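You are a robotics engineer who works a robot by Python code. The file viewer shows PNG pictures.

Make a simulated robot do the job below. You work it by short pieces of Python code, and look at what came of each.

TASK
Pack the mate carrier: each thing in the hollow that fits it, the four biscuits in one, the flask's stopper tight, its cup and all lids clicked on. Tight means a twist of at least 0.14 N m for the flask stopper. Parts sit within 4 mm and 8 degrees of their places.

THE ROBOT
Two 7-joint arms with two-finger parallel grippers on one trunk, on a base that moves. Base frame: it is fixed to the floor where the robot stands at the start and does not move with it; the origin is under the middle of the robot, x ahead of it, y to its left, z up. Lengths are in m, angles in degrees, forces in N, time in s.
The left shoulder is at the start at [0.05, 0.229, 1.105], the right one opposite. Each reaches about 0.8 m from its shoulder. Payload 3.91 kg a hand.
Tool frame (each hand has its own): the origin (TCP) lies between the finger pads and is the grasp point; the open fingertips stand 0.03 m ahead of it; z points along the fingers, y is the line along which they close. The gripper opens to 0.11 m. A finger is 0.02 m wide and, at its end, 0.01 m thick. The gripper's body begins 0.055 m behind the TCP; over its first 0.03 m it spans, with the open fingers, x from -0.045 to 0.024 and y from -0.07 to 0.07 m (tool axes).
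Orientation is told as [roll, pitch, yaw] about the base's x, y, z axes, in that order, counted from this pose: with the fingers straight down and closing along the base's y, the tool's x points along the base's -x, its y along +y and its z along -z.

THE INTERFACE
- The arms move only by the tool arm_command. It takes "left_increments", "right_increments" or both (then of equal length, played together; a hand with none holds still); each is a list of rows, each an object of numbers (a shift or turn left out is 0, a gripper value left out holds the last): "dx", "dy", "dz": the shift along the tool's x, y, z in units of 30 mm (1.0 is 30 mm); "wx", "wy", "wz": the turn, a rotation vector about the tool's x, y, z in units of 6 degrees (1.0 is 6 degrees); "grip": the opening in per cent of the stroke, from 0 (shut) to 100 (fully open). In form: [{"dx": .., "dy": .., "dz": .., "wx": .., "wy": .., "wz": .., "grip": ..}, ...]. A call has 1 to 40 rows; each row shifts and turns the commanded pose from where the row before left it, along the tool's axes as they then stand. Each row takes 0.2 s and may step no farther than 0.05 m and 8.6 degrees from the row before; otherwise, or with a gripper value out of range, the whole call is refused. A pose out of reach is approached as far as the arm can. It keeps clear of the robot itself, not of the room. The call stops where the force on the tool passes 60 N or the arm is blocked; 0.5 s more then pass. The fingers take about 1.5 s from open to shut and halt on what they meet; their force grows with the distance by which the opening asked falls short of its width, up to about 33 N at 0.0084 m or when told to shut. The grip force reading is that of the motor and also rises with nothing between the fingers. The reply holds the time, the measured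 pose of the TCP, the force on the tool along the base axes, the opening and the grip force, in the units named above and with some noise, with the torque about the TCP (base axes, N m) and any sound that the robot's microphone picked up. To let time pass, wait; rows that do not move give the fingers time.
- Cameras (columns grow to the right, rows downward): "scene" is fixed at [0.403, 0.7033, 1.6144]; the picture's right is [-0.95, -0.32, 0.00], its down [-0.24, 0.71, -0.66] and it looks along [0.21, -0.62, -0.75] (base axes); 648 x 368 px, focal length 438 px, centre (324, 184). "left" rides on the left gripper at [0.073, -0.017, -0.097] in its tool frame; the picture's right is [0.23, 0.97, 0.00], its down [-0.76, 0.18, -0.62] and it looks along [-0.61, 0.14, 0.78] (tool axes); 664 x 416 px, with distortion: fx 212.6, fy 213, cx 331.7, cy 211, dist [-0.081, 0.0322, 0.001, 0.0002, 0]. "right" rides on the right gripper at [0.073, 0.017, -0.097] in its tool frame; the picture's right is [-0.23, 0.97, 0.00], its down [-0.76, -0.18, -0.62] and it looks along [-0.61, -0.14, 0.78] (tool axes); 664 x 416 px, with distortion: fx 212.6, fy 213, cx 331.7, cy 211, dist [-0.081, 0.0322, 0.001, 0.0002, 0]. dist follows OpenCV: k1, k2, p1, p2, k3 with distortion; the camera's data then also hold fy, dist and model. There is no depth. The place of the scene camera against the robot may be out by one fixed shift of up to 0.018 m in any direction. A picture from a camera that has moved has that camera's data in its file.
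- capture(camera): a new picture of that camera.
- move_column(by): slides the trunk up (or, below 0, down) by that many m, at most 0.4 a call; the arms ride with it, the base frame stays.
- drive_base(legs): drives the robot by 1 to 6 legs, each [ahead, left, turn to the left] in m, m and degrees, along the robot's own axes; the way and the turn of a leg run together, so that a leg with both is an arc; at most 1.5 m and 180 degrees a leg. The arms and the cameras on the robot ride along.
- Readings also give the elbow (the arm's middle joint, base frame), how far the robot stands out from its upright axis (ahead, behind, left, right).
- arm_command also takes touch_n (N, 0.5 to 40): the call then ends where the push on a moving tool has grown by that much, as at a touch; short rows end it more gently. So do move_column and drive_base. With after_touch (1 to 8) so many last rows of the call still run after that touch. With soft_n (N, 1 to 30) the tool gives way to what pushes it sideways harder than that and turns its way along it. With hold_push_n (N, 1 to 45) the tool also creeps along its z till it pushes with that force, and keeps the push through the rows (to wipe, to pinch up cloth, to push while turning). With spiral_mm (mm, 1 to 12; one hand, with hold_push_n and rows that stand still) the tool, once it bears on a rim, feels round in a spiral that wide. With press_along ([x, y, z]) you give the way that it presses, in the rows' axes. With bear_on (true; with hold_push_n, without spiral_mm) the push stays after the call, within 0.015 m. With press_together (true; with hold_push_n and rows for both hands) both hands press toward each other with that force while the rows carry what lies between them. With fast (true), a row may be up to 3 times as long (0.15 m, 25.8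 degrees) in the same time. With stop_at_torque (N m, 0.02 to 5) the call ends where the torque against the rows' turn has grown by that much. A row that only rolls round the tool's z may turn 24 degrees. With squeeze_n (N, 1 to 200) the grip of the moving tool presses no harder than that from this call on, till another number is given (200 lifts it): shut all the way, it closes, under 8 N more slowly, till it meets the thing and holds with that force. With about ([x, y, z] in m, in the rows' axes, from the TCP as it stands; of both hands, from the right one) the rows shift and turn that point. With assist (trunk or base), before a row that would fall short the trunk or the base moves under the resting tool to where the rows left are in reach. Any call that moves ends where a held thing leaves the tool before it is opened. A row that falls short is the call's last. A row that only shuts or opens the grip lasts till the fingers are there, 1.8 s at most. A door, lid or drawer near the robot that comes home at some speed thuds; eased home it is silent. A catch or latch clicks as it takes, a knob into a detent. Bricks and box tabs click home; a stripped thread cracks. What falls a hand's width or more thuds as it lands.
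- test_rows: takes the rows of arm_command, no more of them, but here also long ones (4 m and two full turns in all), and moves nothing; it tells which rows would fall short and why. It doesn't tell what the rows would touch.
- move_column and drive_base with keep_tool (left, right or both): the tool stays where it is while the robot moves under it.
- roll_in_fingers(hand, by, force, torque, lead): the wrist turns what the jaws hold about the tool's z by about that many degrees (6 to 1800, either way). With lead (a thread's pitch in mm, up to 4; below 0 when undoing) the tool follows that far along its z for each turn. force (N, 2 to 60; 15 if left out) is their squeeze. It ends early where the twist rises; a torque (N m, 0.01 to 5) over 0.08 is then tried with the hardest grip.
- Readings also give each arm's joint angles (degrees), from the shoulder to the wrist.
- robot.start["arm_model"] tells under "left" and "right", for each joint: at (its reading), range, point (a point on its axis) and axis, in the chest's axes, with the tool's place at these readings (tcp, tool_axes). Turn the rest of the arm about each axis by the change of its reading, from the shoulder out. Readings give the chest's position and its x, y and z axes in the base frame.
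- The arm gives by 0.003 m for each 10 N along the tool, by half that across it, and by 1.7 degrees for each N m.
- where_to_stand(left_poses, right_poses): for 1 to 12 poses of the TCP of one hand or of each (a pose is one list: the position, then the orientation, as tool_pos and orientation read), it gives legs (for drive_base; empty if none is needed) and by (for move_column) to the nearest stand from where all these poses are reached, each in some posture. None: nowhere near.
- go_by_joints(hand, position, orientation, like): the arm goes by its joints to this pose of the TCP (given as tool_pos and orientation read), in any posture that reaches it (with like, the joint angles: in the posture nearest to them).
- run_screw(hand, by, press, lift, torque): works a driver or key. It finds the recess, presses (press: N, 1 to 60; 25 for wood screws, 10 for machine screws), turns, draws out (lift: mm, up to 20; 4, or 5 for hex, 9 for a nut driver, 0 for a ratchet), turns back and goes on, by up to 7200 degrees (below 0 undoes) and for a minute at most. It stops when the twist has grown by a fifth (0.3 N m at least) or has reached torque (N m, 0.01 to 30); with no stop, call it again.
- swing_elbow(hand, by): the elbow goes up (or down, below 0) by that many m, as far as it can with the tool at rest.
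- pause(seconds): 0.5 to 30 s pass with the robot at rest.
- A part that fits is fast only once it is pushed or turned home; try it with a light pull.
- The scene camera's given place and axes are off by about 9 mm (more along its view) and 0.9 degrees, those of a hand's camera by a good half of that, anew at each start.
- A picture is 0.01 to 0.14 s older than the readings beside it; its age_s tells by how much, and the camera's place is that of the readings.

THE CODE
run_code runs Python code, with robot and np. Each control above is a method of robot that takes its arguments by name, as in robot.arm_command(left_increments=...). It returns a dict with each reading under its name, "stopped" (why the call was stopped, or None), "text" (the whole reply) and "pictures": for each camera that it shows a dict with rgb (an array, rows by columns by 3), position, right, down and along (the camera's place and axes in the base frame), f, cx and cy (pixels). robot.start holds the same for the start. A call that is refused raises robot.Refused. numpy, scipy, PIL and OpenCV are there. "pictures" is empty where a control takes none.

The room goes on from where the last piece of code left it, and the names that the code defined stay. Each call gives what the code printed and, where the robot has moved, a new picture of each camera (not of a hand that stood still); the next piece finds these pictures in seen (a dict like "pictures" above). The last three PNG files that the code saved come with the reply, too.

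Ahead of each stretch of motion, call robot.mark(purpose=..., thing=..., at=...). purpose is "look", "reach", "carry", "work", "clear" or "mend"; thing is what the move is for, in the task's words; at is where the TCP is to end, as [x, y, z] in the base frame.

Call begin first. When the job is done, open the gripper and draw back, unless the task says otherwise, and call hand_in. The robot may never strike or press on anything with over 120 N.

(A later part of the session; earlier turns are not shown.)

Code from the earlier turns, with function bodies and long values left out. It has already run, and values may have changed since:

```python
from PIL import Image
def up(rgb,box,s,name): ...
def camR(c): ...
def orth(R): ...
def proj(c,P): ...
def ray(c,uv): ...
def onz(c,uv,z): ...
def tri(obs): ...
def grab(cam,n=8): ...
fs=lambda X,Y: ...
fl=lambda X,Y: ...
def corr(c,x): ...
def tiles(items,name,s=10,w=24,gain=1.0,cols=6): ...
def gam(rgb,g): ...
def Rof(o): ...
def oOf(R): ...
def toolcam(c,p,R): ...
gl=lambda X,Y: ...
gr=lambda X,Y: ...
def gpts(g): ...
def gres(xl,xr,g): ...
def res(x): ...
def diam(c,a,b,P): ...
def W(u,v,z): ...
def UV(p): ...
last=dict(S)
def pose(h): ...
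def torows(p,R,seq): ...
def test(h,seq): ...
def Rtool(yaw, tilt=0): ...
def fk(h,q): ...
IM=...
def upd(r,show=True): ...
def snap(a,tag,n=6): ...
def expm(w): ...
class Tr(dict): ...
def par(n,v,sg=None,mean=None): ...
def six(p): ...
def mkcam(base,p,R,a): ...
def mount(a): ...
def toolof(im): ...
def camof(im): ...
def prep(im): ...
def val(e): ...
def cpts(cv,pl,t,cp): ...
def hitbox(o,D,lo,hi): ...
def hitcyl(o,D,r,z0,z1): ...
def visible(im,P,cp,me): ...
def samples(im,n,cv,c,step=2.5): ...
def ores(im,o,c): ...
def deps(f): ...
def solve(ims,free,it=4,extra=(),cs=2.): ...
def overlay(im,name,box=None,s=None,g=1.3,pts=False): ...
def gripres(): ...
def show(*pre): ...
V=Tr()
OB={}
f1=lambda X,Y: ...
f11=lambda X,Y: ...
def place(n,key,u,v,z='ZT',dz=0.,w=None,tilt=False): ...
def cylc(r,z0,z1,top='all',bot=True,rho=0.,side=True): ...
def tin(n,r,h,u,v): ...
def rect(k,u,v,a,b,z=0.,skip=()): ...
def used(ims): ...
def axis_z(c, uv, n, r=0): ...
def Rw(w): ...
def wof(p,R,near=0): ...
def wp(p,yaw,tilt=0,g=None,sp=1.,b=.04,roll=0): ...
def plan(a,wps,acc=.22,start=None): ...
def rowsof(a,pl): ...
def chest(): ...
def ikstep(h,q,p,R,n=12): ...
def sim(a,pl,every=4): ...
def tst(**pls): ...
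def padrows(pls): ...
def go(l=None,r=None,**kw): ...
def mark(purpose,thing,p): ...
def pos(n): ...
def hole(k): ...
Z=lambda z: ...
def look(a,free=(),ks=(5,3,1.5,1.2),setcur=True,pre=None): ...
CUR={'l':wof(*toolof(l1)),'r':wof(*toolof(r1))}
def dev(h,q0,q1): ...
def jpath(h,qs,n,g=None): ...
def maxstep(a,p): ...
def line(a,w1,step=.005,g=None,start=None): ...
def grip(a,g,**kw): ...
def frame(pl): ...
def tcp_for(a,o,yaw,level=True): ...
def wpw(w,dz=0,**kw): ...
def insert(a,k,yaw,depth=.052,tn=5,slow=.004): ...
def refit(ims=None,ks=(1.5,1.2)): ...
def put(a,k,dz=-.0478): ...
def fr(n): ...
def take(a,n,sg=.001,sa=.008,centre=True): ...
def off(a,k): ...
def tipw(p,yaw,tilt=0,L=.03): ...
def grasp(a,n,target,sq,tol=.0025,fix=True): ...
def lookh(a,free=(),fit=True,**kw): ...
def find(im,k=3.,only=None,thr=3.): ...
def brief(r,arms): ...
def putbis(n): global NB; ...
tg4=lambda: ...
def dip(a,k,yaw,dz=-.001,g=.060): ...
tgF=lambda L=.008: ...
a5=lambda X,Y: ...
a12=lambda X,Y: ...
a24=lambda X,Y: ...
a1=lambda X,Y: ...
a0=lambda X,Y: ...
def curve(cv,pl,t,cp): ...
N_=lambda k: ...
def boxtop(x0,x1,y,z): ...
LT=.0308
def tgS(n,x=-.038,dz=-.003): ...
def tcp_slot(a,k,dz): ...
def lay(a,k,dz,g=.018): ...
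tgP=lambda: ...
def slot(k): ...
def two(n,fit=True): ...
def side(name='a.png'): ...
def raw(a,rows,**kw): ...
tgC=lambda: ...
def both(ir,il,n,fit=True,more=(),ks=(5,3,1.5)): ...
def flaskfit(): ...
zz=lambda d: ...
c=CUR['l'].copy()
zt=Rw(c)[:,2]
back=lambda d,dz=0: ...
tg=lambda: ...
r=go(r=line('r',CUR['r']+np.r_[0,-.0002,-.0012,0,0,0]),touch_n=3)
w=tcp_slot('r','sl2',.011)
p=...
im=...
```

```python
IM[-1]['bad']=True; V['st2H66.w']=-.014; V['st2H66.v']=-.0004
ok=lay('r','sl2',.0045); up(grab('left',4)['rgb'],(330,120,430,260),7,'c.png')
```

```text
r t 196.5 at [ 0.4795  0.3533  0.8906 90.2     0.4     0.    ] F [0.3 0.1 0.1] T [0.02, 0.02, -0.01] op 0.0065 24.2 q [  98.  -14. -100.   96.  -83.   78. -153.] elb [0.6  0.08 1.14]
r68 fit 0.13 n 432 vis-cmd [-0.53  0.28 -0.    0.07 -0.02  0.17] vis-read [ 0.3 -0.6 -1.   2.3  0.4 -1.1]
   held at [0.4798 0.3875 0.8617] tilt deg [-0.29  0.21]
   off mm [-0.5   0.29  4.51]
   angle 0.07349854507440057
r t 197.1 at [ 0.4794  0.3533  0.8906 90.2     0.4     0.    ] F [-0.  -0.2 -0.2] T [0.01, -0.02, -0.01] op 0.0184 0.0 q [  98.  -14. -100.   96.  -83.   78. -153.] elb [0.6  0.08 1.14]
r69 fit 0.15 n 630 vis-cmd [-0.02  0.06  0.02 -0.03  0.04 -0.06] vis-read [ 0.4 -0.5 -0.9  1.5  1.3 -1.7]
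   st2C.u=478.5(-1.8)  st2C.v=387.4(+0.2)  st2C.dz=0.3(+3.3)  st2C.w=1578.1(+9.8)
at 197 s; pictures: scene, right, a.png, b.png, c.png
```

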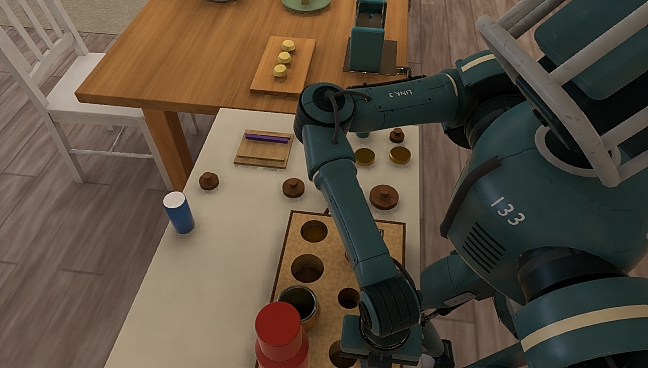

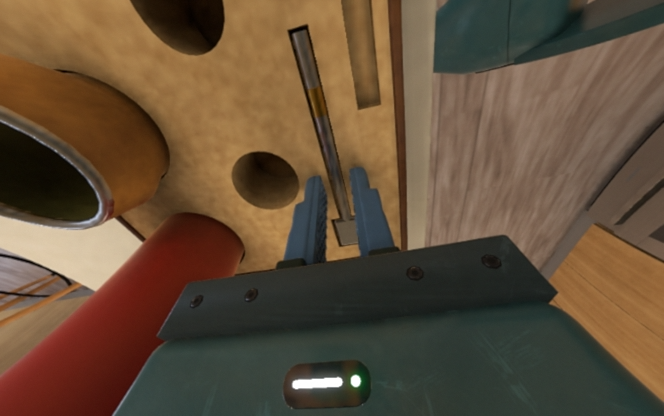

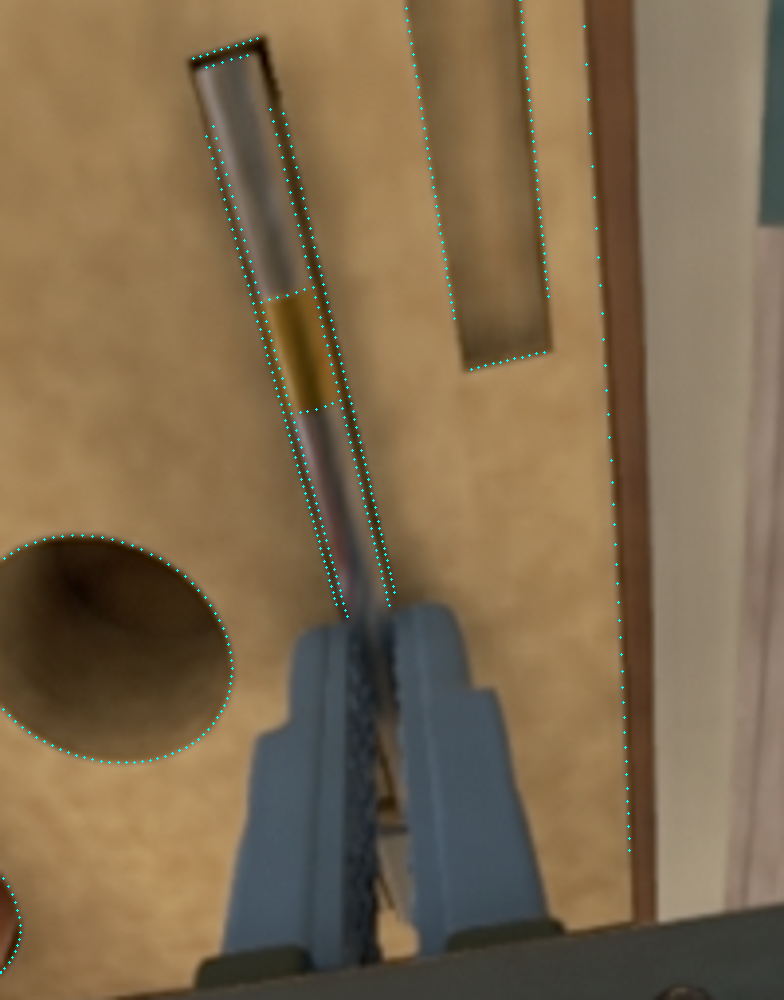

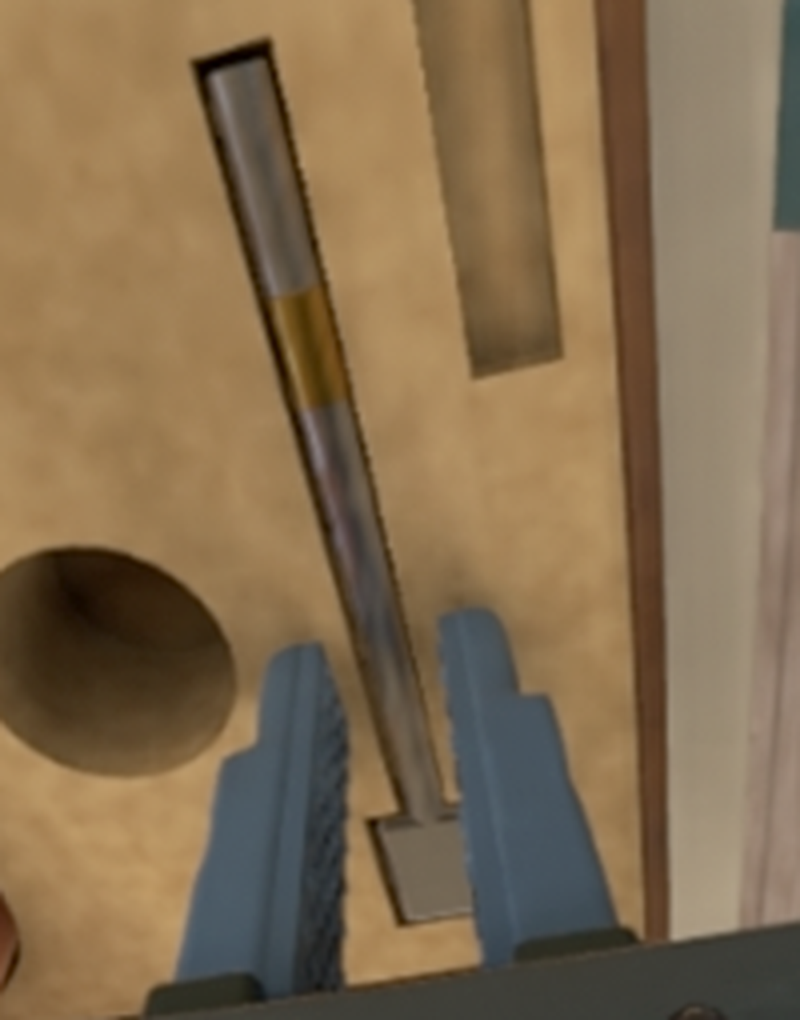

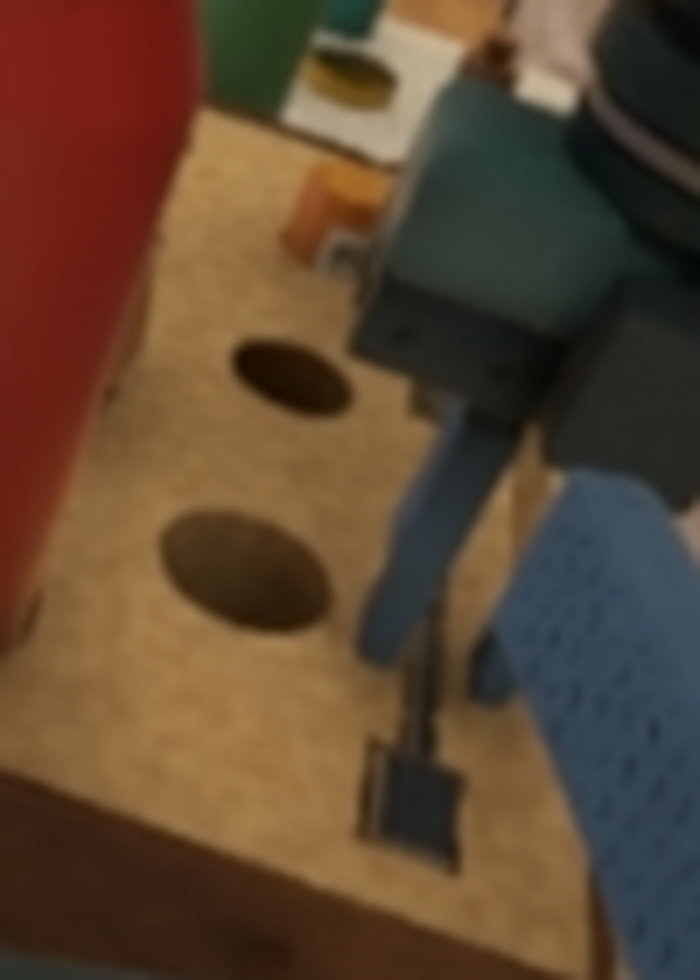

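```python
OB['st2']['curves']=[]
show('sb','br','rl','bd')
def tgB(h): o=pos('br'); return tipw([o[0],o[1],V['ZT']+h],np.degrees(V['br.w']),0,LT)
wg=tgB(.0162)
p=plan('r',[wpw(CUR['r'],.06,b=.025,sp=.5),wp([.49,.16,.975],84,g=.022,b=.06),wp([.62,-.06,.99],34,b=.06),wpw(wg,.11,b=.045),wpw(wg,.012,sp=.45)])
if tst(r=p):
    mark('reach','brush',wg); go(r=p+[p[-1]]); im=look('r',free=fr('br')); overlay(im,'a.png',(220,60,460,270))
    r=go(r=line('r',tgB(.0135),.0015),touch_n=2.5); im=look('r',free=fr('br')); print('tips above table',CUR['r'][2]-LT-V['ZT'],(tgB(.016)-CUR['r'])*1e3); overlay(im,'b.png',(220,60,460,270))
```

```text
sb.u=450.2(0.3)  sb.v=251.3(0.4)  sb.a=6.7(0.0)  sb.b=56.4(0.1)
br.a=54.6(0.1)  br.b=5.1(0.0)  br.h=10.9(1.2)  br.u=779.7(0.3)  br.v=-191.1(0.3)  br.w=-20.6(0.8)
rl.a=58.8(0.1)  rl.b=3.9(0.0)  rl.h=8.5(1.2)  rl.u=779.8(0.3)  rl.v=-204.8(0.3)  rl.w=-0.9(0.8)
bd.h=7.0(1.2)
test: [26] every row is in reach
r t 202.8 at [ 0.7785 -0.192   0.8625 -1.4    -0.1     0.1   ] F [-0.3  0.2 -0.7] T [0.0, 0.0, -0.01] op 0.0214 0.1 q [  94.   67. -106.   85.  -87.   79. -152.] elb [ 0.5  -0.31  1.11]
r70 fit 0.13 n 261 vis-cmd [-1.1  -0.52  2.62 -0.3  -0.11  0.23] vis-read [ 0.4  1.  -0.3 -1.9  0.8 -1. ]
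   br.u=779.7(-0.3)  br.v=-190.7(+1.8)  br.w=-48.0(+2.0)
r t 206.0 at [ 0.7788 -0.191   0.846  -2.4    -0.1     0.1   ] F [-0.  -0.1  0.3] T [-0.01, 0.0, 0.0] op 0.0214 0.2 q [  92.   66. -106.   84.  -88.   77. -151.] elb [ 0.51 -0.31  1.1 ]
  stopped: stopped in row 12 (right hand): the force on the tool changed by as much as was asked; the commanded pose now lies on the row's line, as far along as the tool got {}
r71 fit 0.17 n 224 vis-cmd [ 1.34  0.28  0.33 -0.06 -0.01  0.11] vis-read [ 1.1  0.8  0.7 -1.3  0.6 -0.6]
   br.u=779.6(-0.4)  br.v=-190.8(+1.7)  br.w=-44.9(+5.1)
tips above table 0.015522006910771324 [  -0.5248   -0.059     0.478  -111.1187  107.6463 -209.8299]
at 206 s; pictures: scene, right, a.png, b.png
```

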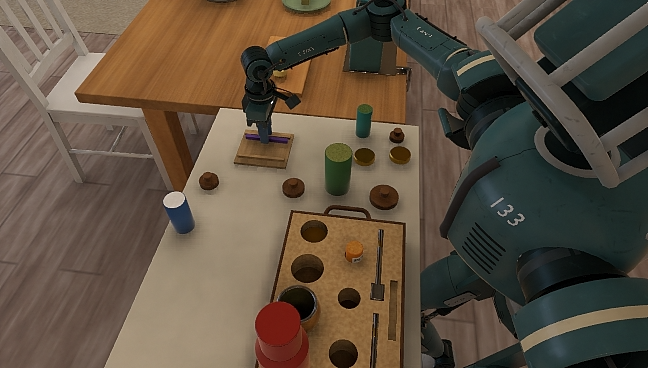

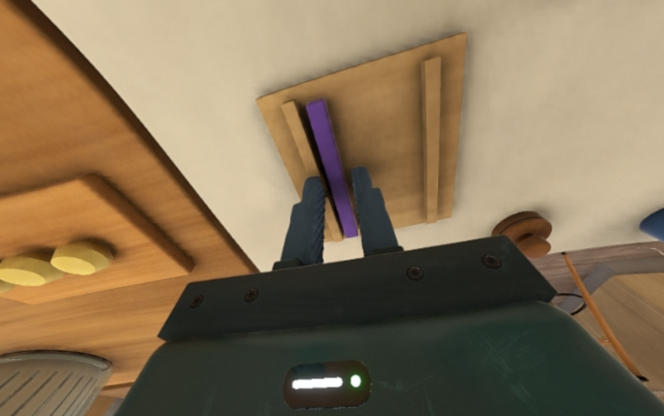

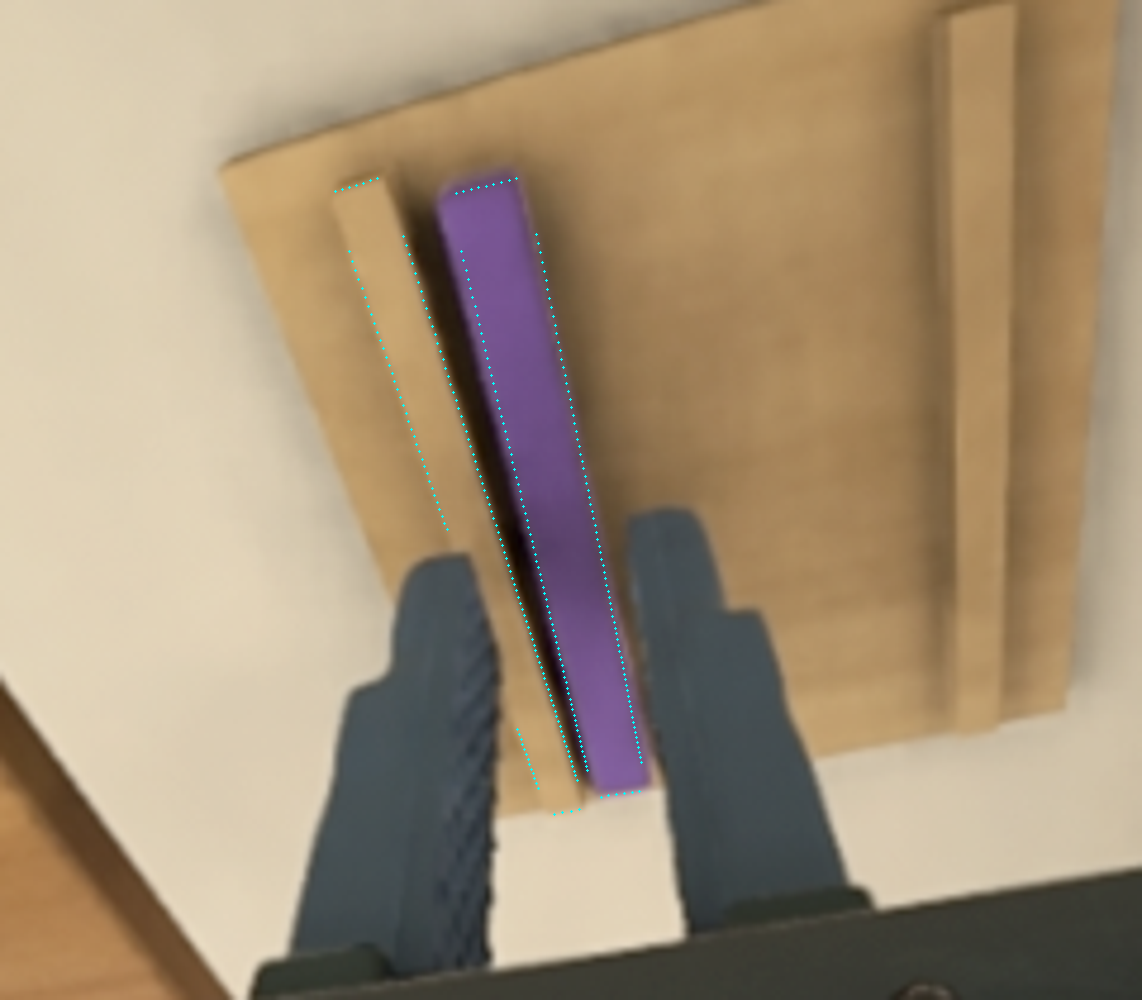

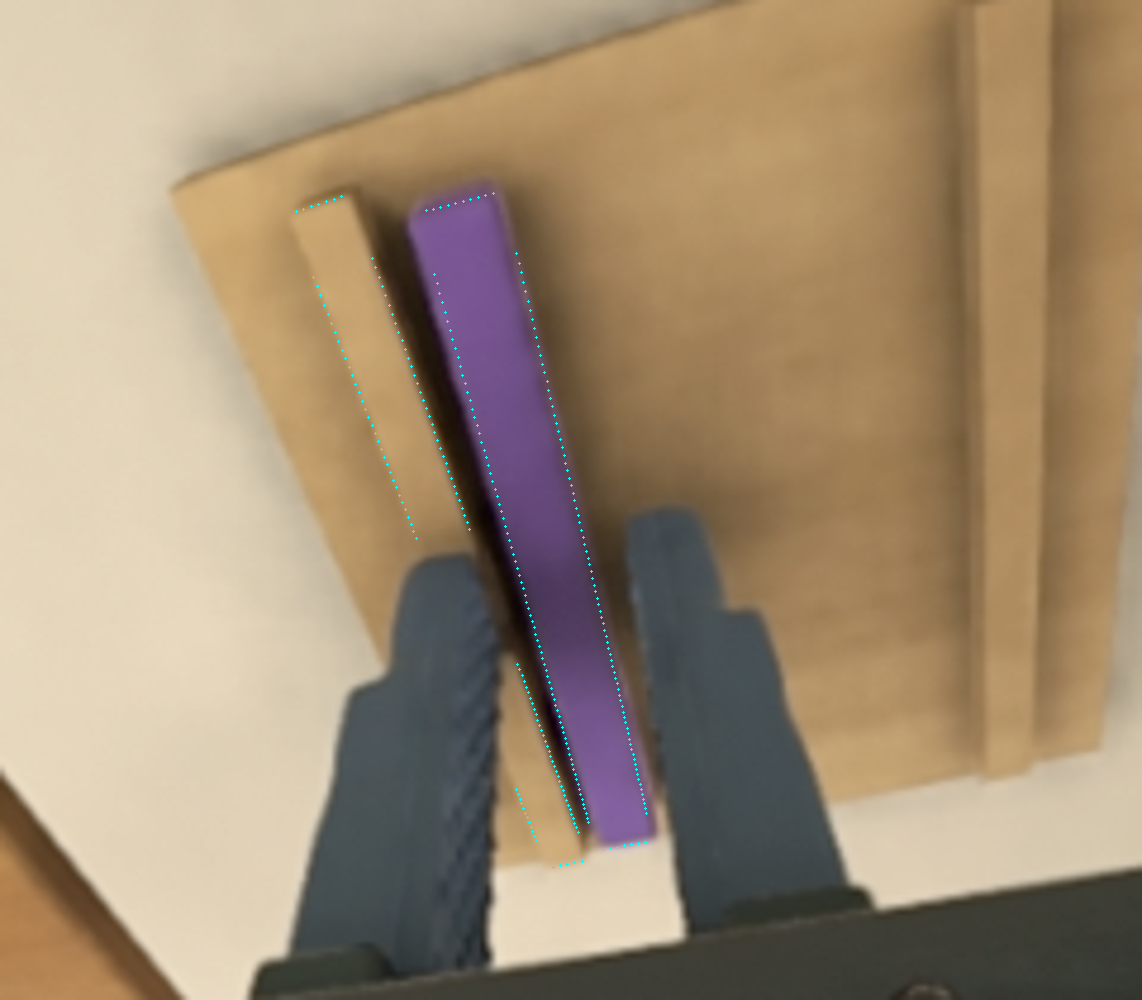

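```python
r=go(r=[(CUR['r']+np.r_[0,0,.0002,.8,0,0],None),(CUR['r']+np.r_[0,0,.0002,.8,0,0],0)],squeeze_n=12)
par('br.b',.0058,.0005); V['br.w']=-.028; V['br.v']=-.1912; IM[-1]['bad']=IM[-2]['bad']=True
im=look('r',free=fr('br')+['br.b']); im['bad']=True; overlay(im,'a.png',(240,80,440,260))
```

```text
r t 207.3 at [ 0.7787 -0.1911  0.8461 -1.6    -0.2     0.1   ] F [ 0.3 -0.1 -0.2] T [-0.03, -0.03, -0.01] op 0.0103 15.6 q [  92.   66. -106.   84.  -88.   77. -151.] elb [ 0.51 -0.31  1.1 ]
r72 fit 0.10 n 177 vis-cmd [-0.11 -0.2  -0.3  -0.03  0.04 -0.08] vis-read [ 0.9  0.5  1.  -0.3  0.8 -1.1]
   br.u=779.7(-0.3)  br.v=-190.6(+1.9)  br.w=-26.3(+23.7)  br.b=5.9(+0.1)
at 207 s; pictures: scene, right, a.png
```

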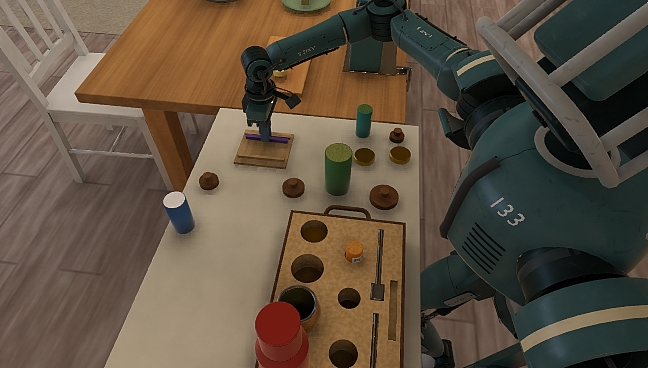

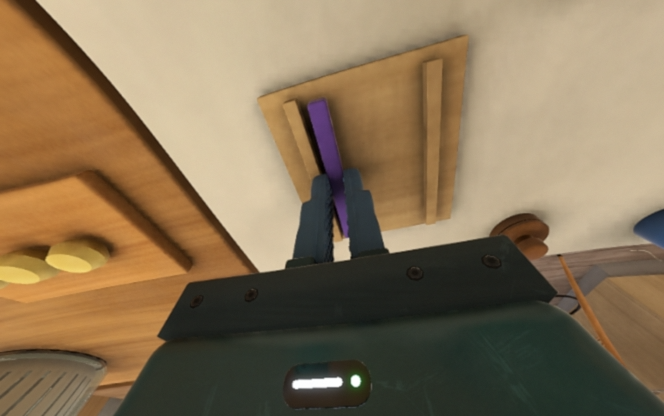

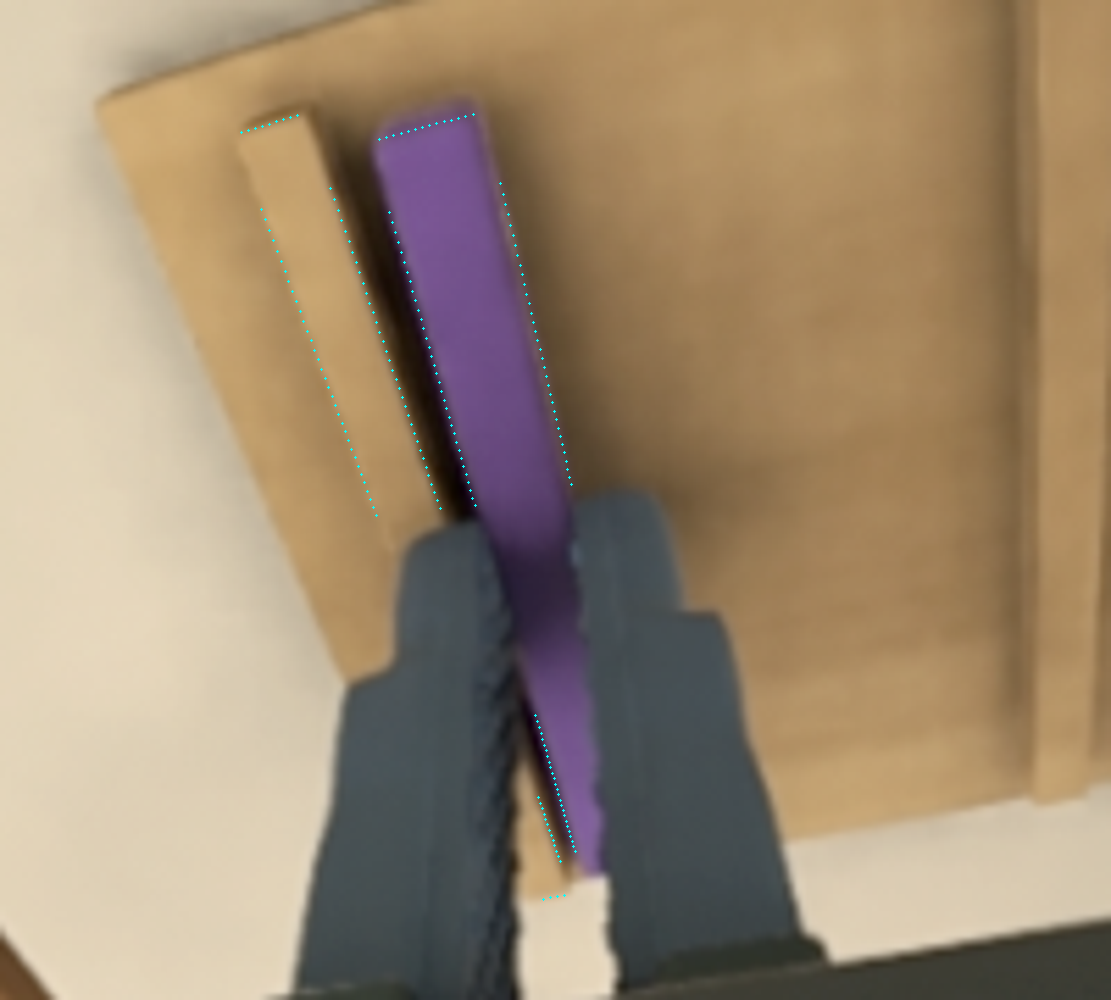

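```python
import inspect
take('r','br')
mark('carry','brush',slot('sb')+Z(.045))
r=go(r=line('r',CUR['r'][:3]+Z(.016),.004))
im=lookh('r'); overlay(im,'a.png',(220,10,460,280))
```

```text
r t 208.6 at [ 0.7796 -0.189   0.8627 -1.7    -0.2     0.1   ] F [ 0.5 -0.8 -0.5] T [0.02, -0.05, -0.03] op 0.0103 15.7 q [  94.   67. -105.   85.  -88.   79. -151.] elb [ 0.5  -0.31  1.11]
r73 fit 0.23 n 214 vis-cmd [-0.05  1.31  0.14 -0.04 -0.13 -0.  ] vis-read [ 0.4 -0.2  0.3 -0.2  0.4 -0.4]
   brH73.u=-0.9(-0.6)  brH73.v=0.3(+0.4)  brH73.z=-39.4(-0.1)  brH73.a=5.4(+5.4)  brH73.b=-9.6(-9.6)  brH73.w=-14.5(+11.8)
   held at [ 0.7792 -0.1893  0.823 ] tilt deg [-0.68 -0.31]
at 209 s; pictures: scene, right, a.png
```

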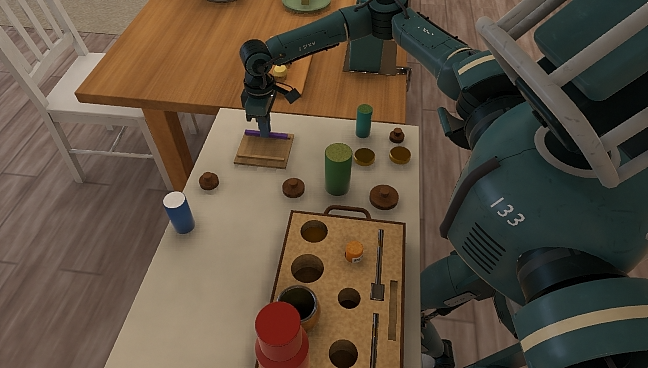

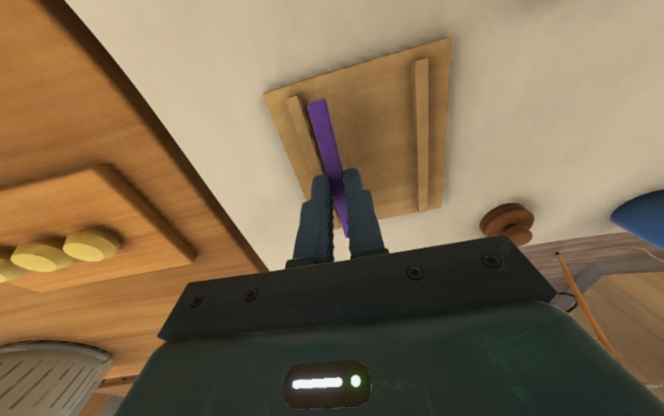

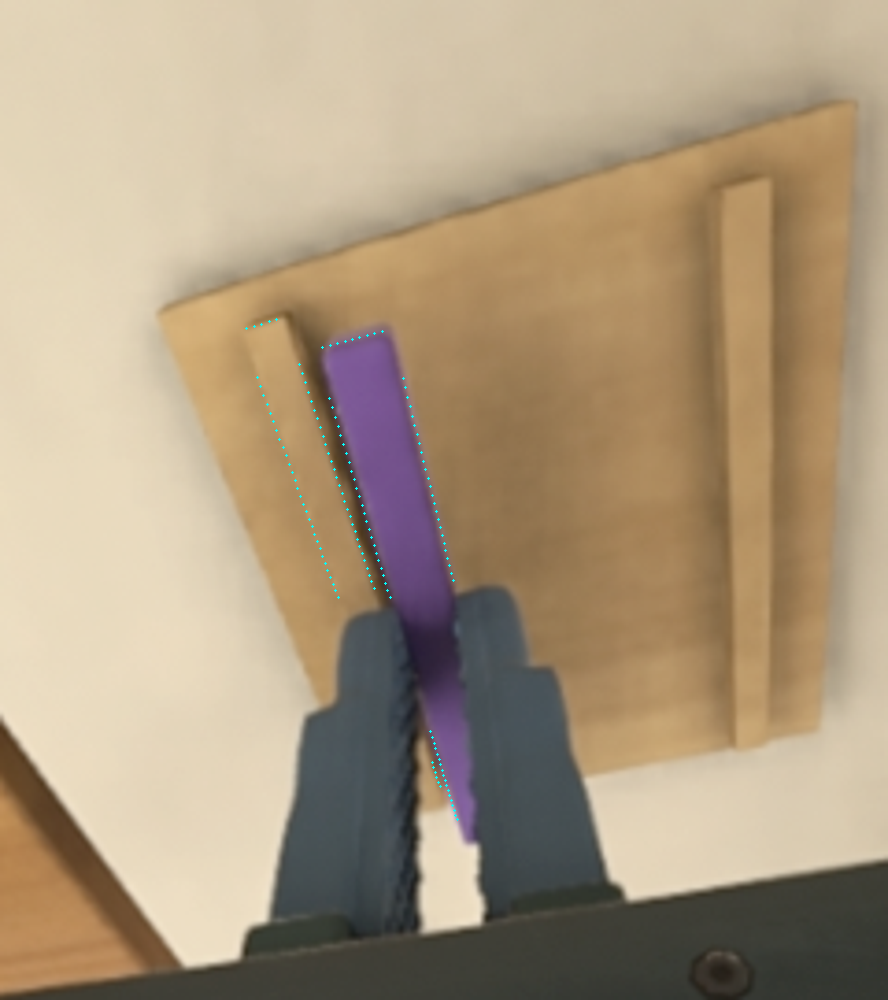

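```python
w=tcp_slot('r','sb',.007); print(w)
p=plan('r',[wp([.765,-.17,.975],0),wp([.62,-.06,.99],34),wp([.48,.18,.97],84),wpw(w,.02,b=.015),wpw(w,sp=.4)])
print(len(p)); sim('r',p); tst(r=p)
print({k:round(v,4) for k,v in V.items() if k.startswith(('br.','sb.','lid','knob','blue','teal','green','orange'))})
```

```text
[ 0.4512  0.2511  0.9036 88.9929 -0.0638  0.1264]
21
r 3 [ 0.769 -0.176  0.942 -0.468 -0.057  0.036] q [ 102.   68. -101.   89.  -85.   90. -149.] elbow [ 0.5  -0.31  1.13] err 0.000
r 7 [ 0.652 -0.084  0.987 26.534  0.     0.   ] q [ 109.   73.  -97.  120.  -79.   97. -149.] elbow [ 0.48 -0.32  1.14] err 0.000
r 11 [ 0.555  0.051  0.981 57.126  0.     0.   ] q [ 109.   51.  -94.  136.  -74.   89. -143.] elbow [ 0.56 -0.25  1.17] err 0.000
r 15 [ 0.475  0.193  0.96  84.511 -0.014  0.028] q [ 106.   15.  -92.  129.  -77.   82. -141.] elbow [ 0.62 -0.07  1.19] err 0.000
r 19 [ 0.451  0.251  0.909 88.993 -0.064  0.126] q [ 101.    1.  -98.  121.  -85.   78. -140.] elbow [0.62 0.01 1.16] err 0.000
r 20 [ 0.451  0.251  0.904 88.993 -0.064  0.126] q [ 101.    1.  -99.  121.  -85.   77. -140.] elbow [0.62 0.01 1.16] err 0.000
test: [21] every row is in reach
{'orange.r': np.float64(0.016), 'orange.h': np.float64(0.0759), 'orange.u': np.float64(0.7241), 'orange.v': np.float64(0.1904), 'teal.r': np.float64(0.0186), 'teal.h': np.float64(0.0829), 'teal.u': np.float64(0.538), 'teal.v': np.float64(-0.2583), 'green.r': np.float64(0.0294), 'green.h': np.float64(0.1143), 'green.u': np.float64(0.5847), 'green.v': np.float64(-0.0674), 'blue.r': np.float64(0.0224), 'blue.h': np.float64(0.0906), 'blue.u': np.float64(0.9029), 'blue.v': np.float64(0.0901), 'lid.h': np.float64(0.0117), 'knob.r': np.float64(0.0103), 'knob.h': np.float64(0.0282), 'lidS.r': np.float64(0.0187), 'lidS.u':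 np.float64(0.4492), 'lidS.v': np.float64(-0.2521), 'lidM.r': np.float64(0.026), 'lidM.u': np.float64(0.6844), 'lidM.v': np.float64(-0.0443), 'lidL.r': np.float64(0.0329), 'lidL.u': np.float64(0.4738), 'lidL.v': np.float64(-0.0452), 'lidT.r': np.float64(0.0224), 'lidT.u': np.float64(0.8857), 'lidT.v': np.float64(-0.0373), 'sb.u': np.float64(0.4502), 'sb.v': np.float64(0.2513), 'sb.a': np.float64(0.0067), 'sb.b': np.float64(0.0564), 'orange2.u': np.float64(0.7224), 'orange2.v': np.float64(0.1741), 'orange.ri': np.float64(0.0142), 'teal.ri': np.float64(0.0182), 'green.ri': np.float64(0.0285), 'blue.ri': np.float64(0.021), 'orangeH12.u': np.float64(-0.0006), 'orangeH12.v': np.float64(-0.0005), 'orangeH12.z': np.float64(-0.0826), 'orangeH12.a': np.float64(-0.0093), 'orangeH12.b': np.float64(-0.0008), 'orangeC.dz': np.float64(-0.0489), 'orangeC.u': np.float64(0.5289), 'orangeC.v': np.float64(0.1504), 'br.a': np.float64(0.0546), 'br.b': np.float64(0.0059), 'br.h': np.float64(0.0109), 'br.u': np.float64(0.7797), 'br.v': np.float64(-0.1906), 'br.w': np.float64(-0.0263)}
at 209 s; pictures: scene
```

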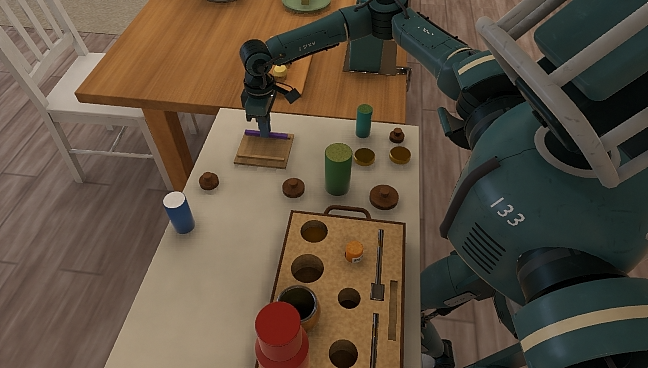

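```python
mark('carry','brush',w)
r=go(r=p); im=lookh('r'); d=off('r',slot('sb')); overlay(im,'a.png',(220,10,460,280))
R_=frame(im['pl']['br'])[1]; print('angle',np.degrees(np.arctan2(R_[1,0],R_[0,0])-V['car.w'])-90)
```

```text
r t 213.1 at [ 0.4512  0.2497  0.9056 89.     -0.1    -0.2   ] F [-0.2  0.  -0.3] T [0.01, 0.0, -0.01] op 0.0103 15.3 q [ 101.    1.  -98.  122.  -85.   77. -140.] elb [0.62 0.01 1.16]
r74 fit 0.12 n 597 vis-cmd [-0.06 -1.27  1.08  0.04 -0.1  -0.32] vis-read [-0.2 -0.  -0.6 -0.2  0.4 -0.4]
   brH73.u=-2.3(-2.0)  brH73.v=0.7(+0.8)  brH73.z=-39.3(-0.1)  brH73.a=1.4(+1.4)  brH73.b=-5.1(-5.1)  brH73.w=-20.2(+6.1)
   held at [0.4502 0.2475 0.8654] tilt deg [ 0.4 -0.4]
   off mm [-0.62 -2.61  8.16]
angle -0.291965613974952
at 213 s; pictures: scene, right, a.png
```

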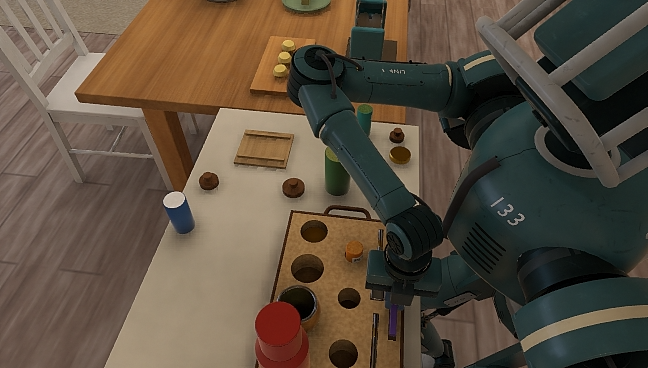

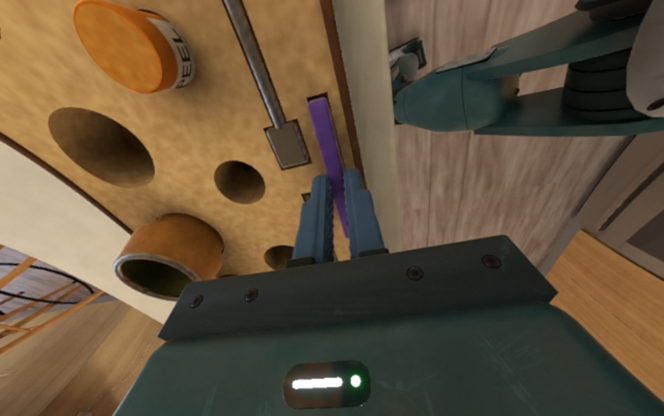

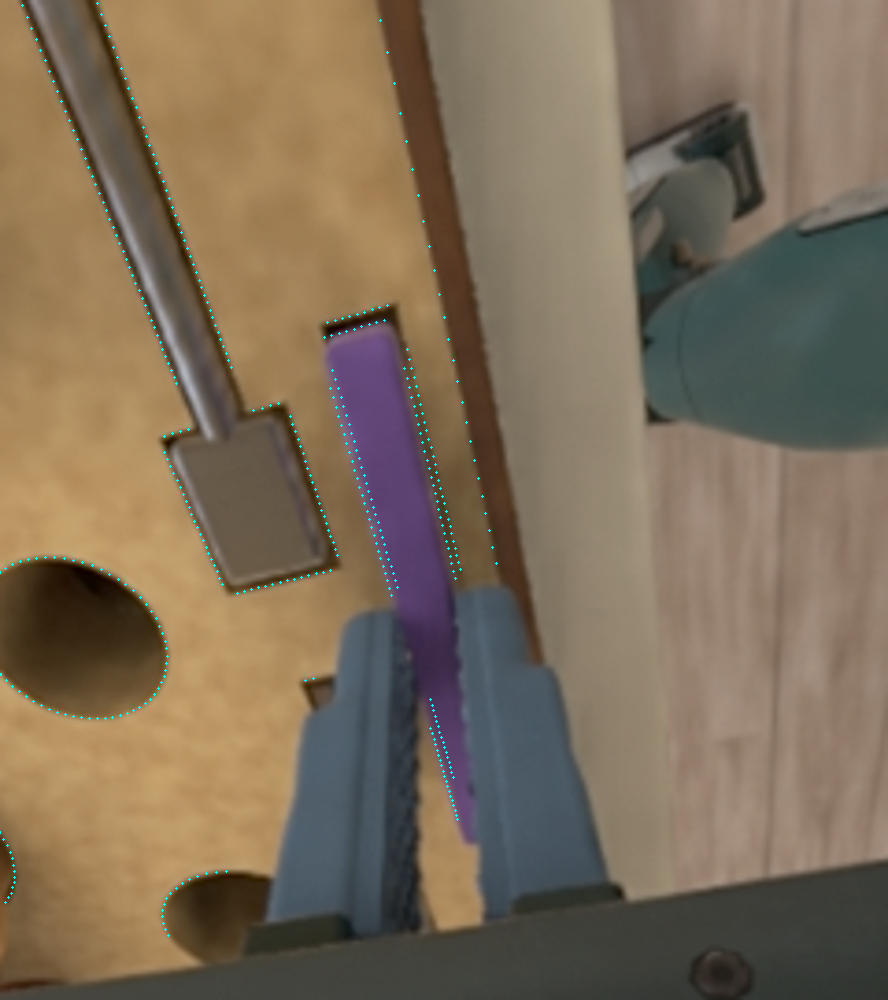

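```python
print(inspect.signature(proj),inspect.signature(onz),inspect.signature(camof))
c=camof(im); o,R_=frame(im['pl']['br']); print(o)
from PIL import ImageDraw
def draw(im,pts,box,s,name,g=1.3):
    c=camof(im); I=Image.fromarray(gam(im['c']['rgb'],g)).crop(box).resize((int((box[2]-box[0])*s),int((box[3]-box[1])*s)),Image.BICUBIC); D=ImageDraw.Draw(I)
    for P,col in pts:
        for x,y in np.atleast_2d(proj(c,np.array(P))):
            x=(x+.5-box[0])*s; y=(y+.5-box[1])*s; D.ellipse([x-2,y-2,x+2,y+2],fill=col)
    I.save(name)
top=[o+R_@[sx*.055,sy*.0052,.0105] for sx in (-1,1) for sy in (-1,0,1)]
bot=[o+R_@[sx*.055,sy*.0052,0] for sx in (-1,1) for sy in (-1,0,1)]
draw(im,[(top,'cyan'),(bot,'red')],(295,85,345,125),18,'a.png')
draw(im,[(top,'cyan'),(bot,'red')],(325,215,375,255),18,'b.png')
```

```text
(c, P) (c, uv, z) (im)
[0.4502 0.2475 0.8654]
at 213 s; pictures: a.png, b.png
```

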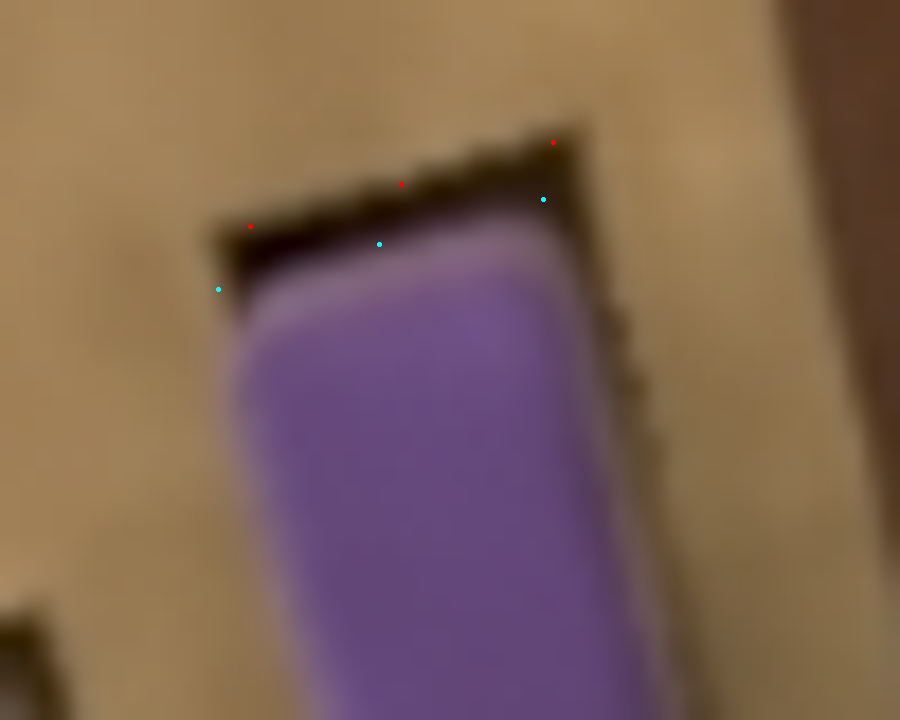

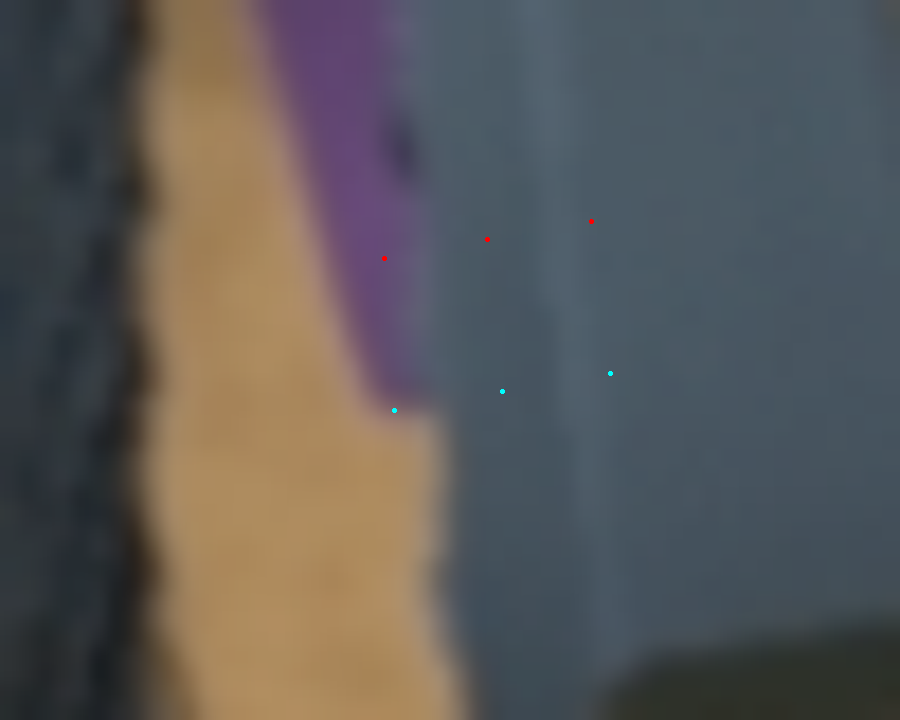

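```python
V['brH73.u']=-.0011
r=go(r=line('r',tcp_slot('r','sb',.002),.003),touch_n=3); im=lookh('r',fit=False); d=off('r',slot('sb'))
R_=frame(im['pl']['br'])[1]; print('angle',np.degrees(np.arctan2(R_[1,0],R_[0,0])-V['car.w'])-90)
if np.linalg.norm(d[:2])<.0013:
    ok=lay('r','sb',-.0045,g=.02); print(ok)
```

```text
r t 214.2 at [ 0.4503  0.2499  0.8995 89.5    -0.2     0.2   ] F [-0.3  1.  -0.5] T [0.0, 0.0, 0.0] op 0.0103 16.1 q [ 100.    0.  -99.  122.  -86.   77. -140.] elb [0.62 0.01 1.16]
r75 fit 0.11 n 508 vis-cmd [ 0.34 -0.74  0.13  0.23 -0.22  0.19] vis-read [ 0.9  0.7 -0.6  0.3 -1.2  0.1]
   held at [0.4513 0.2495 0.8593] tilt deg [-0.11 -0.51]
   off mm [ 0.48 -0.6   2.12]
angle 0.22568199264368616
r t 215.3 at [ 0.4514  0.2517  0.8931 89.     -0.1     0.3   ] F [-0.  -0.2  0.2] T [-0.02, -0.01, 0.03] op 0.0103 15.5 q [ 100.    0. -100.  122.  -87.   76. -139.] elb [0.62 0.01 1.16]
r76 fit 0.13 n 536 vis-cmd [-0.6  -0.23  0.43 -0.32 -0.12  0.21] vis-read [ 0.1 -0.3 -0.7 -0.  -0.2  0.1]
   held at [0.4504 0.25   0.8531] tilt deg [-0.13 -0.4 ]
   off mm [-0.47 -0.15 -4.07]
   angle -0.32338354544521053
r t 215.9 at [ 0.4526  0.2522  0.8933 89.     -0.1     0.1   ] F [ 0.  -0.2  0.4] T [-0.01, 0.04, -0.01] op 0.02 0.1 q [ 100.    0. -100.  121.  -87.   76. -140.] elb [0.62 0.01 1.15]
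r77 fit 0.10 n 644 vis-cmd [ 0.87  0.82  0.05  0.02  0.05 -0.36] vis-read [-0.1  0.4 -0.2  0.8  0.7 -0.5]
   brC.u=450.7(-0.1)  brC.v=247.6(-2.6)  brC.dz=-4.7(+2.3)  brC.w=1566.9(-1.5)
True
at 216 s; pictures: scene, right, a.png, b.png, c.png
```

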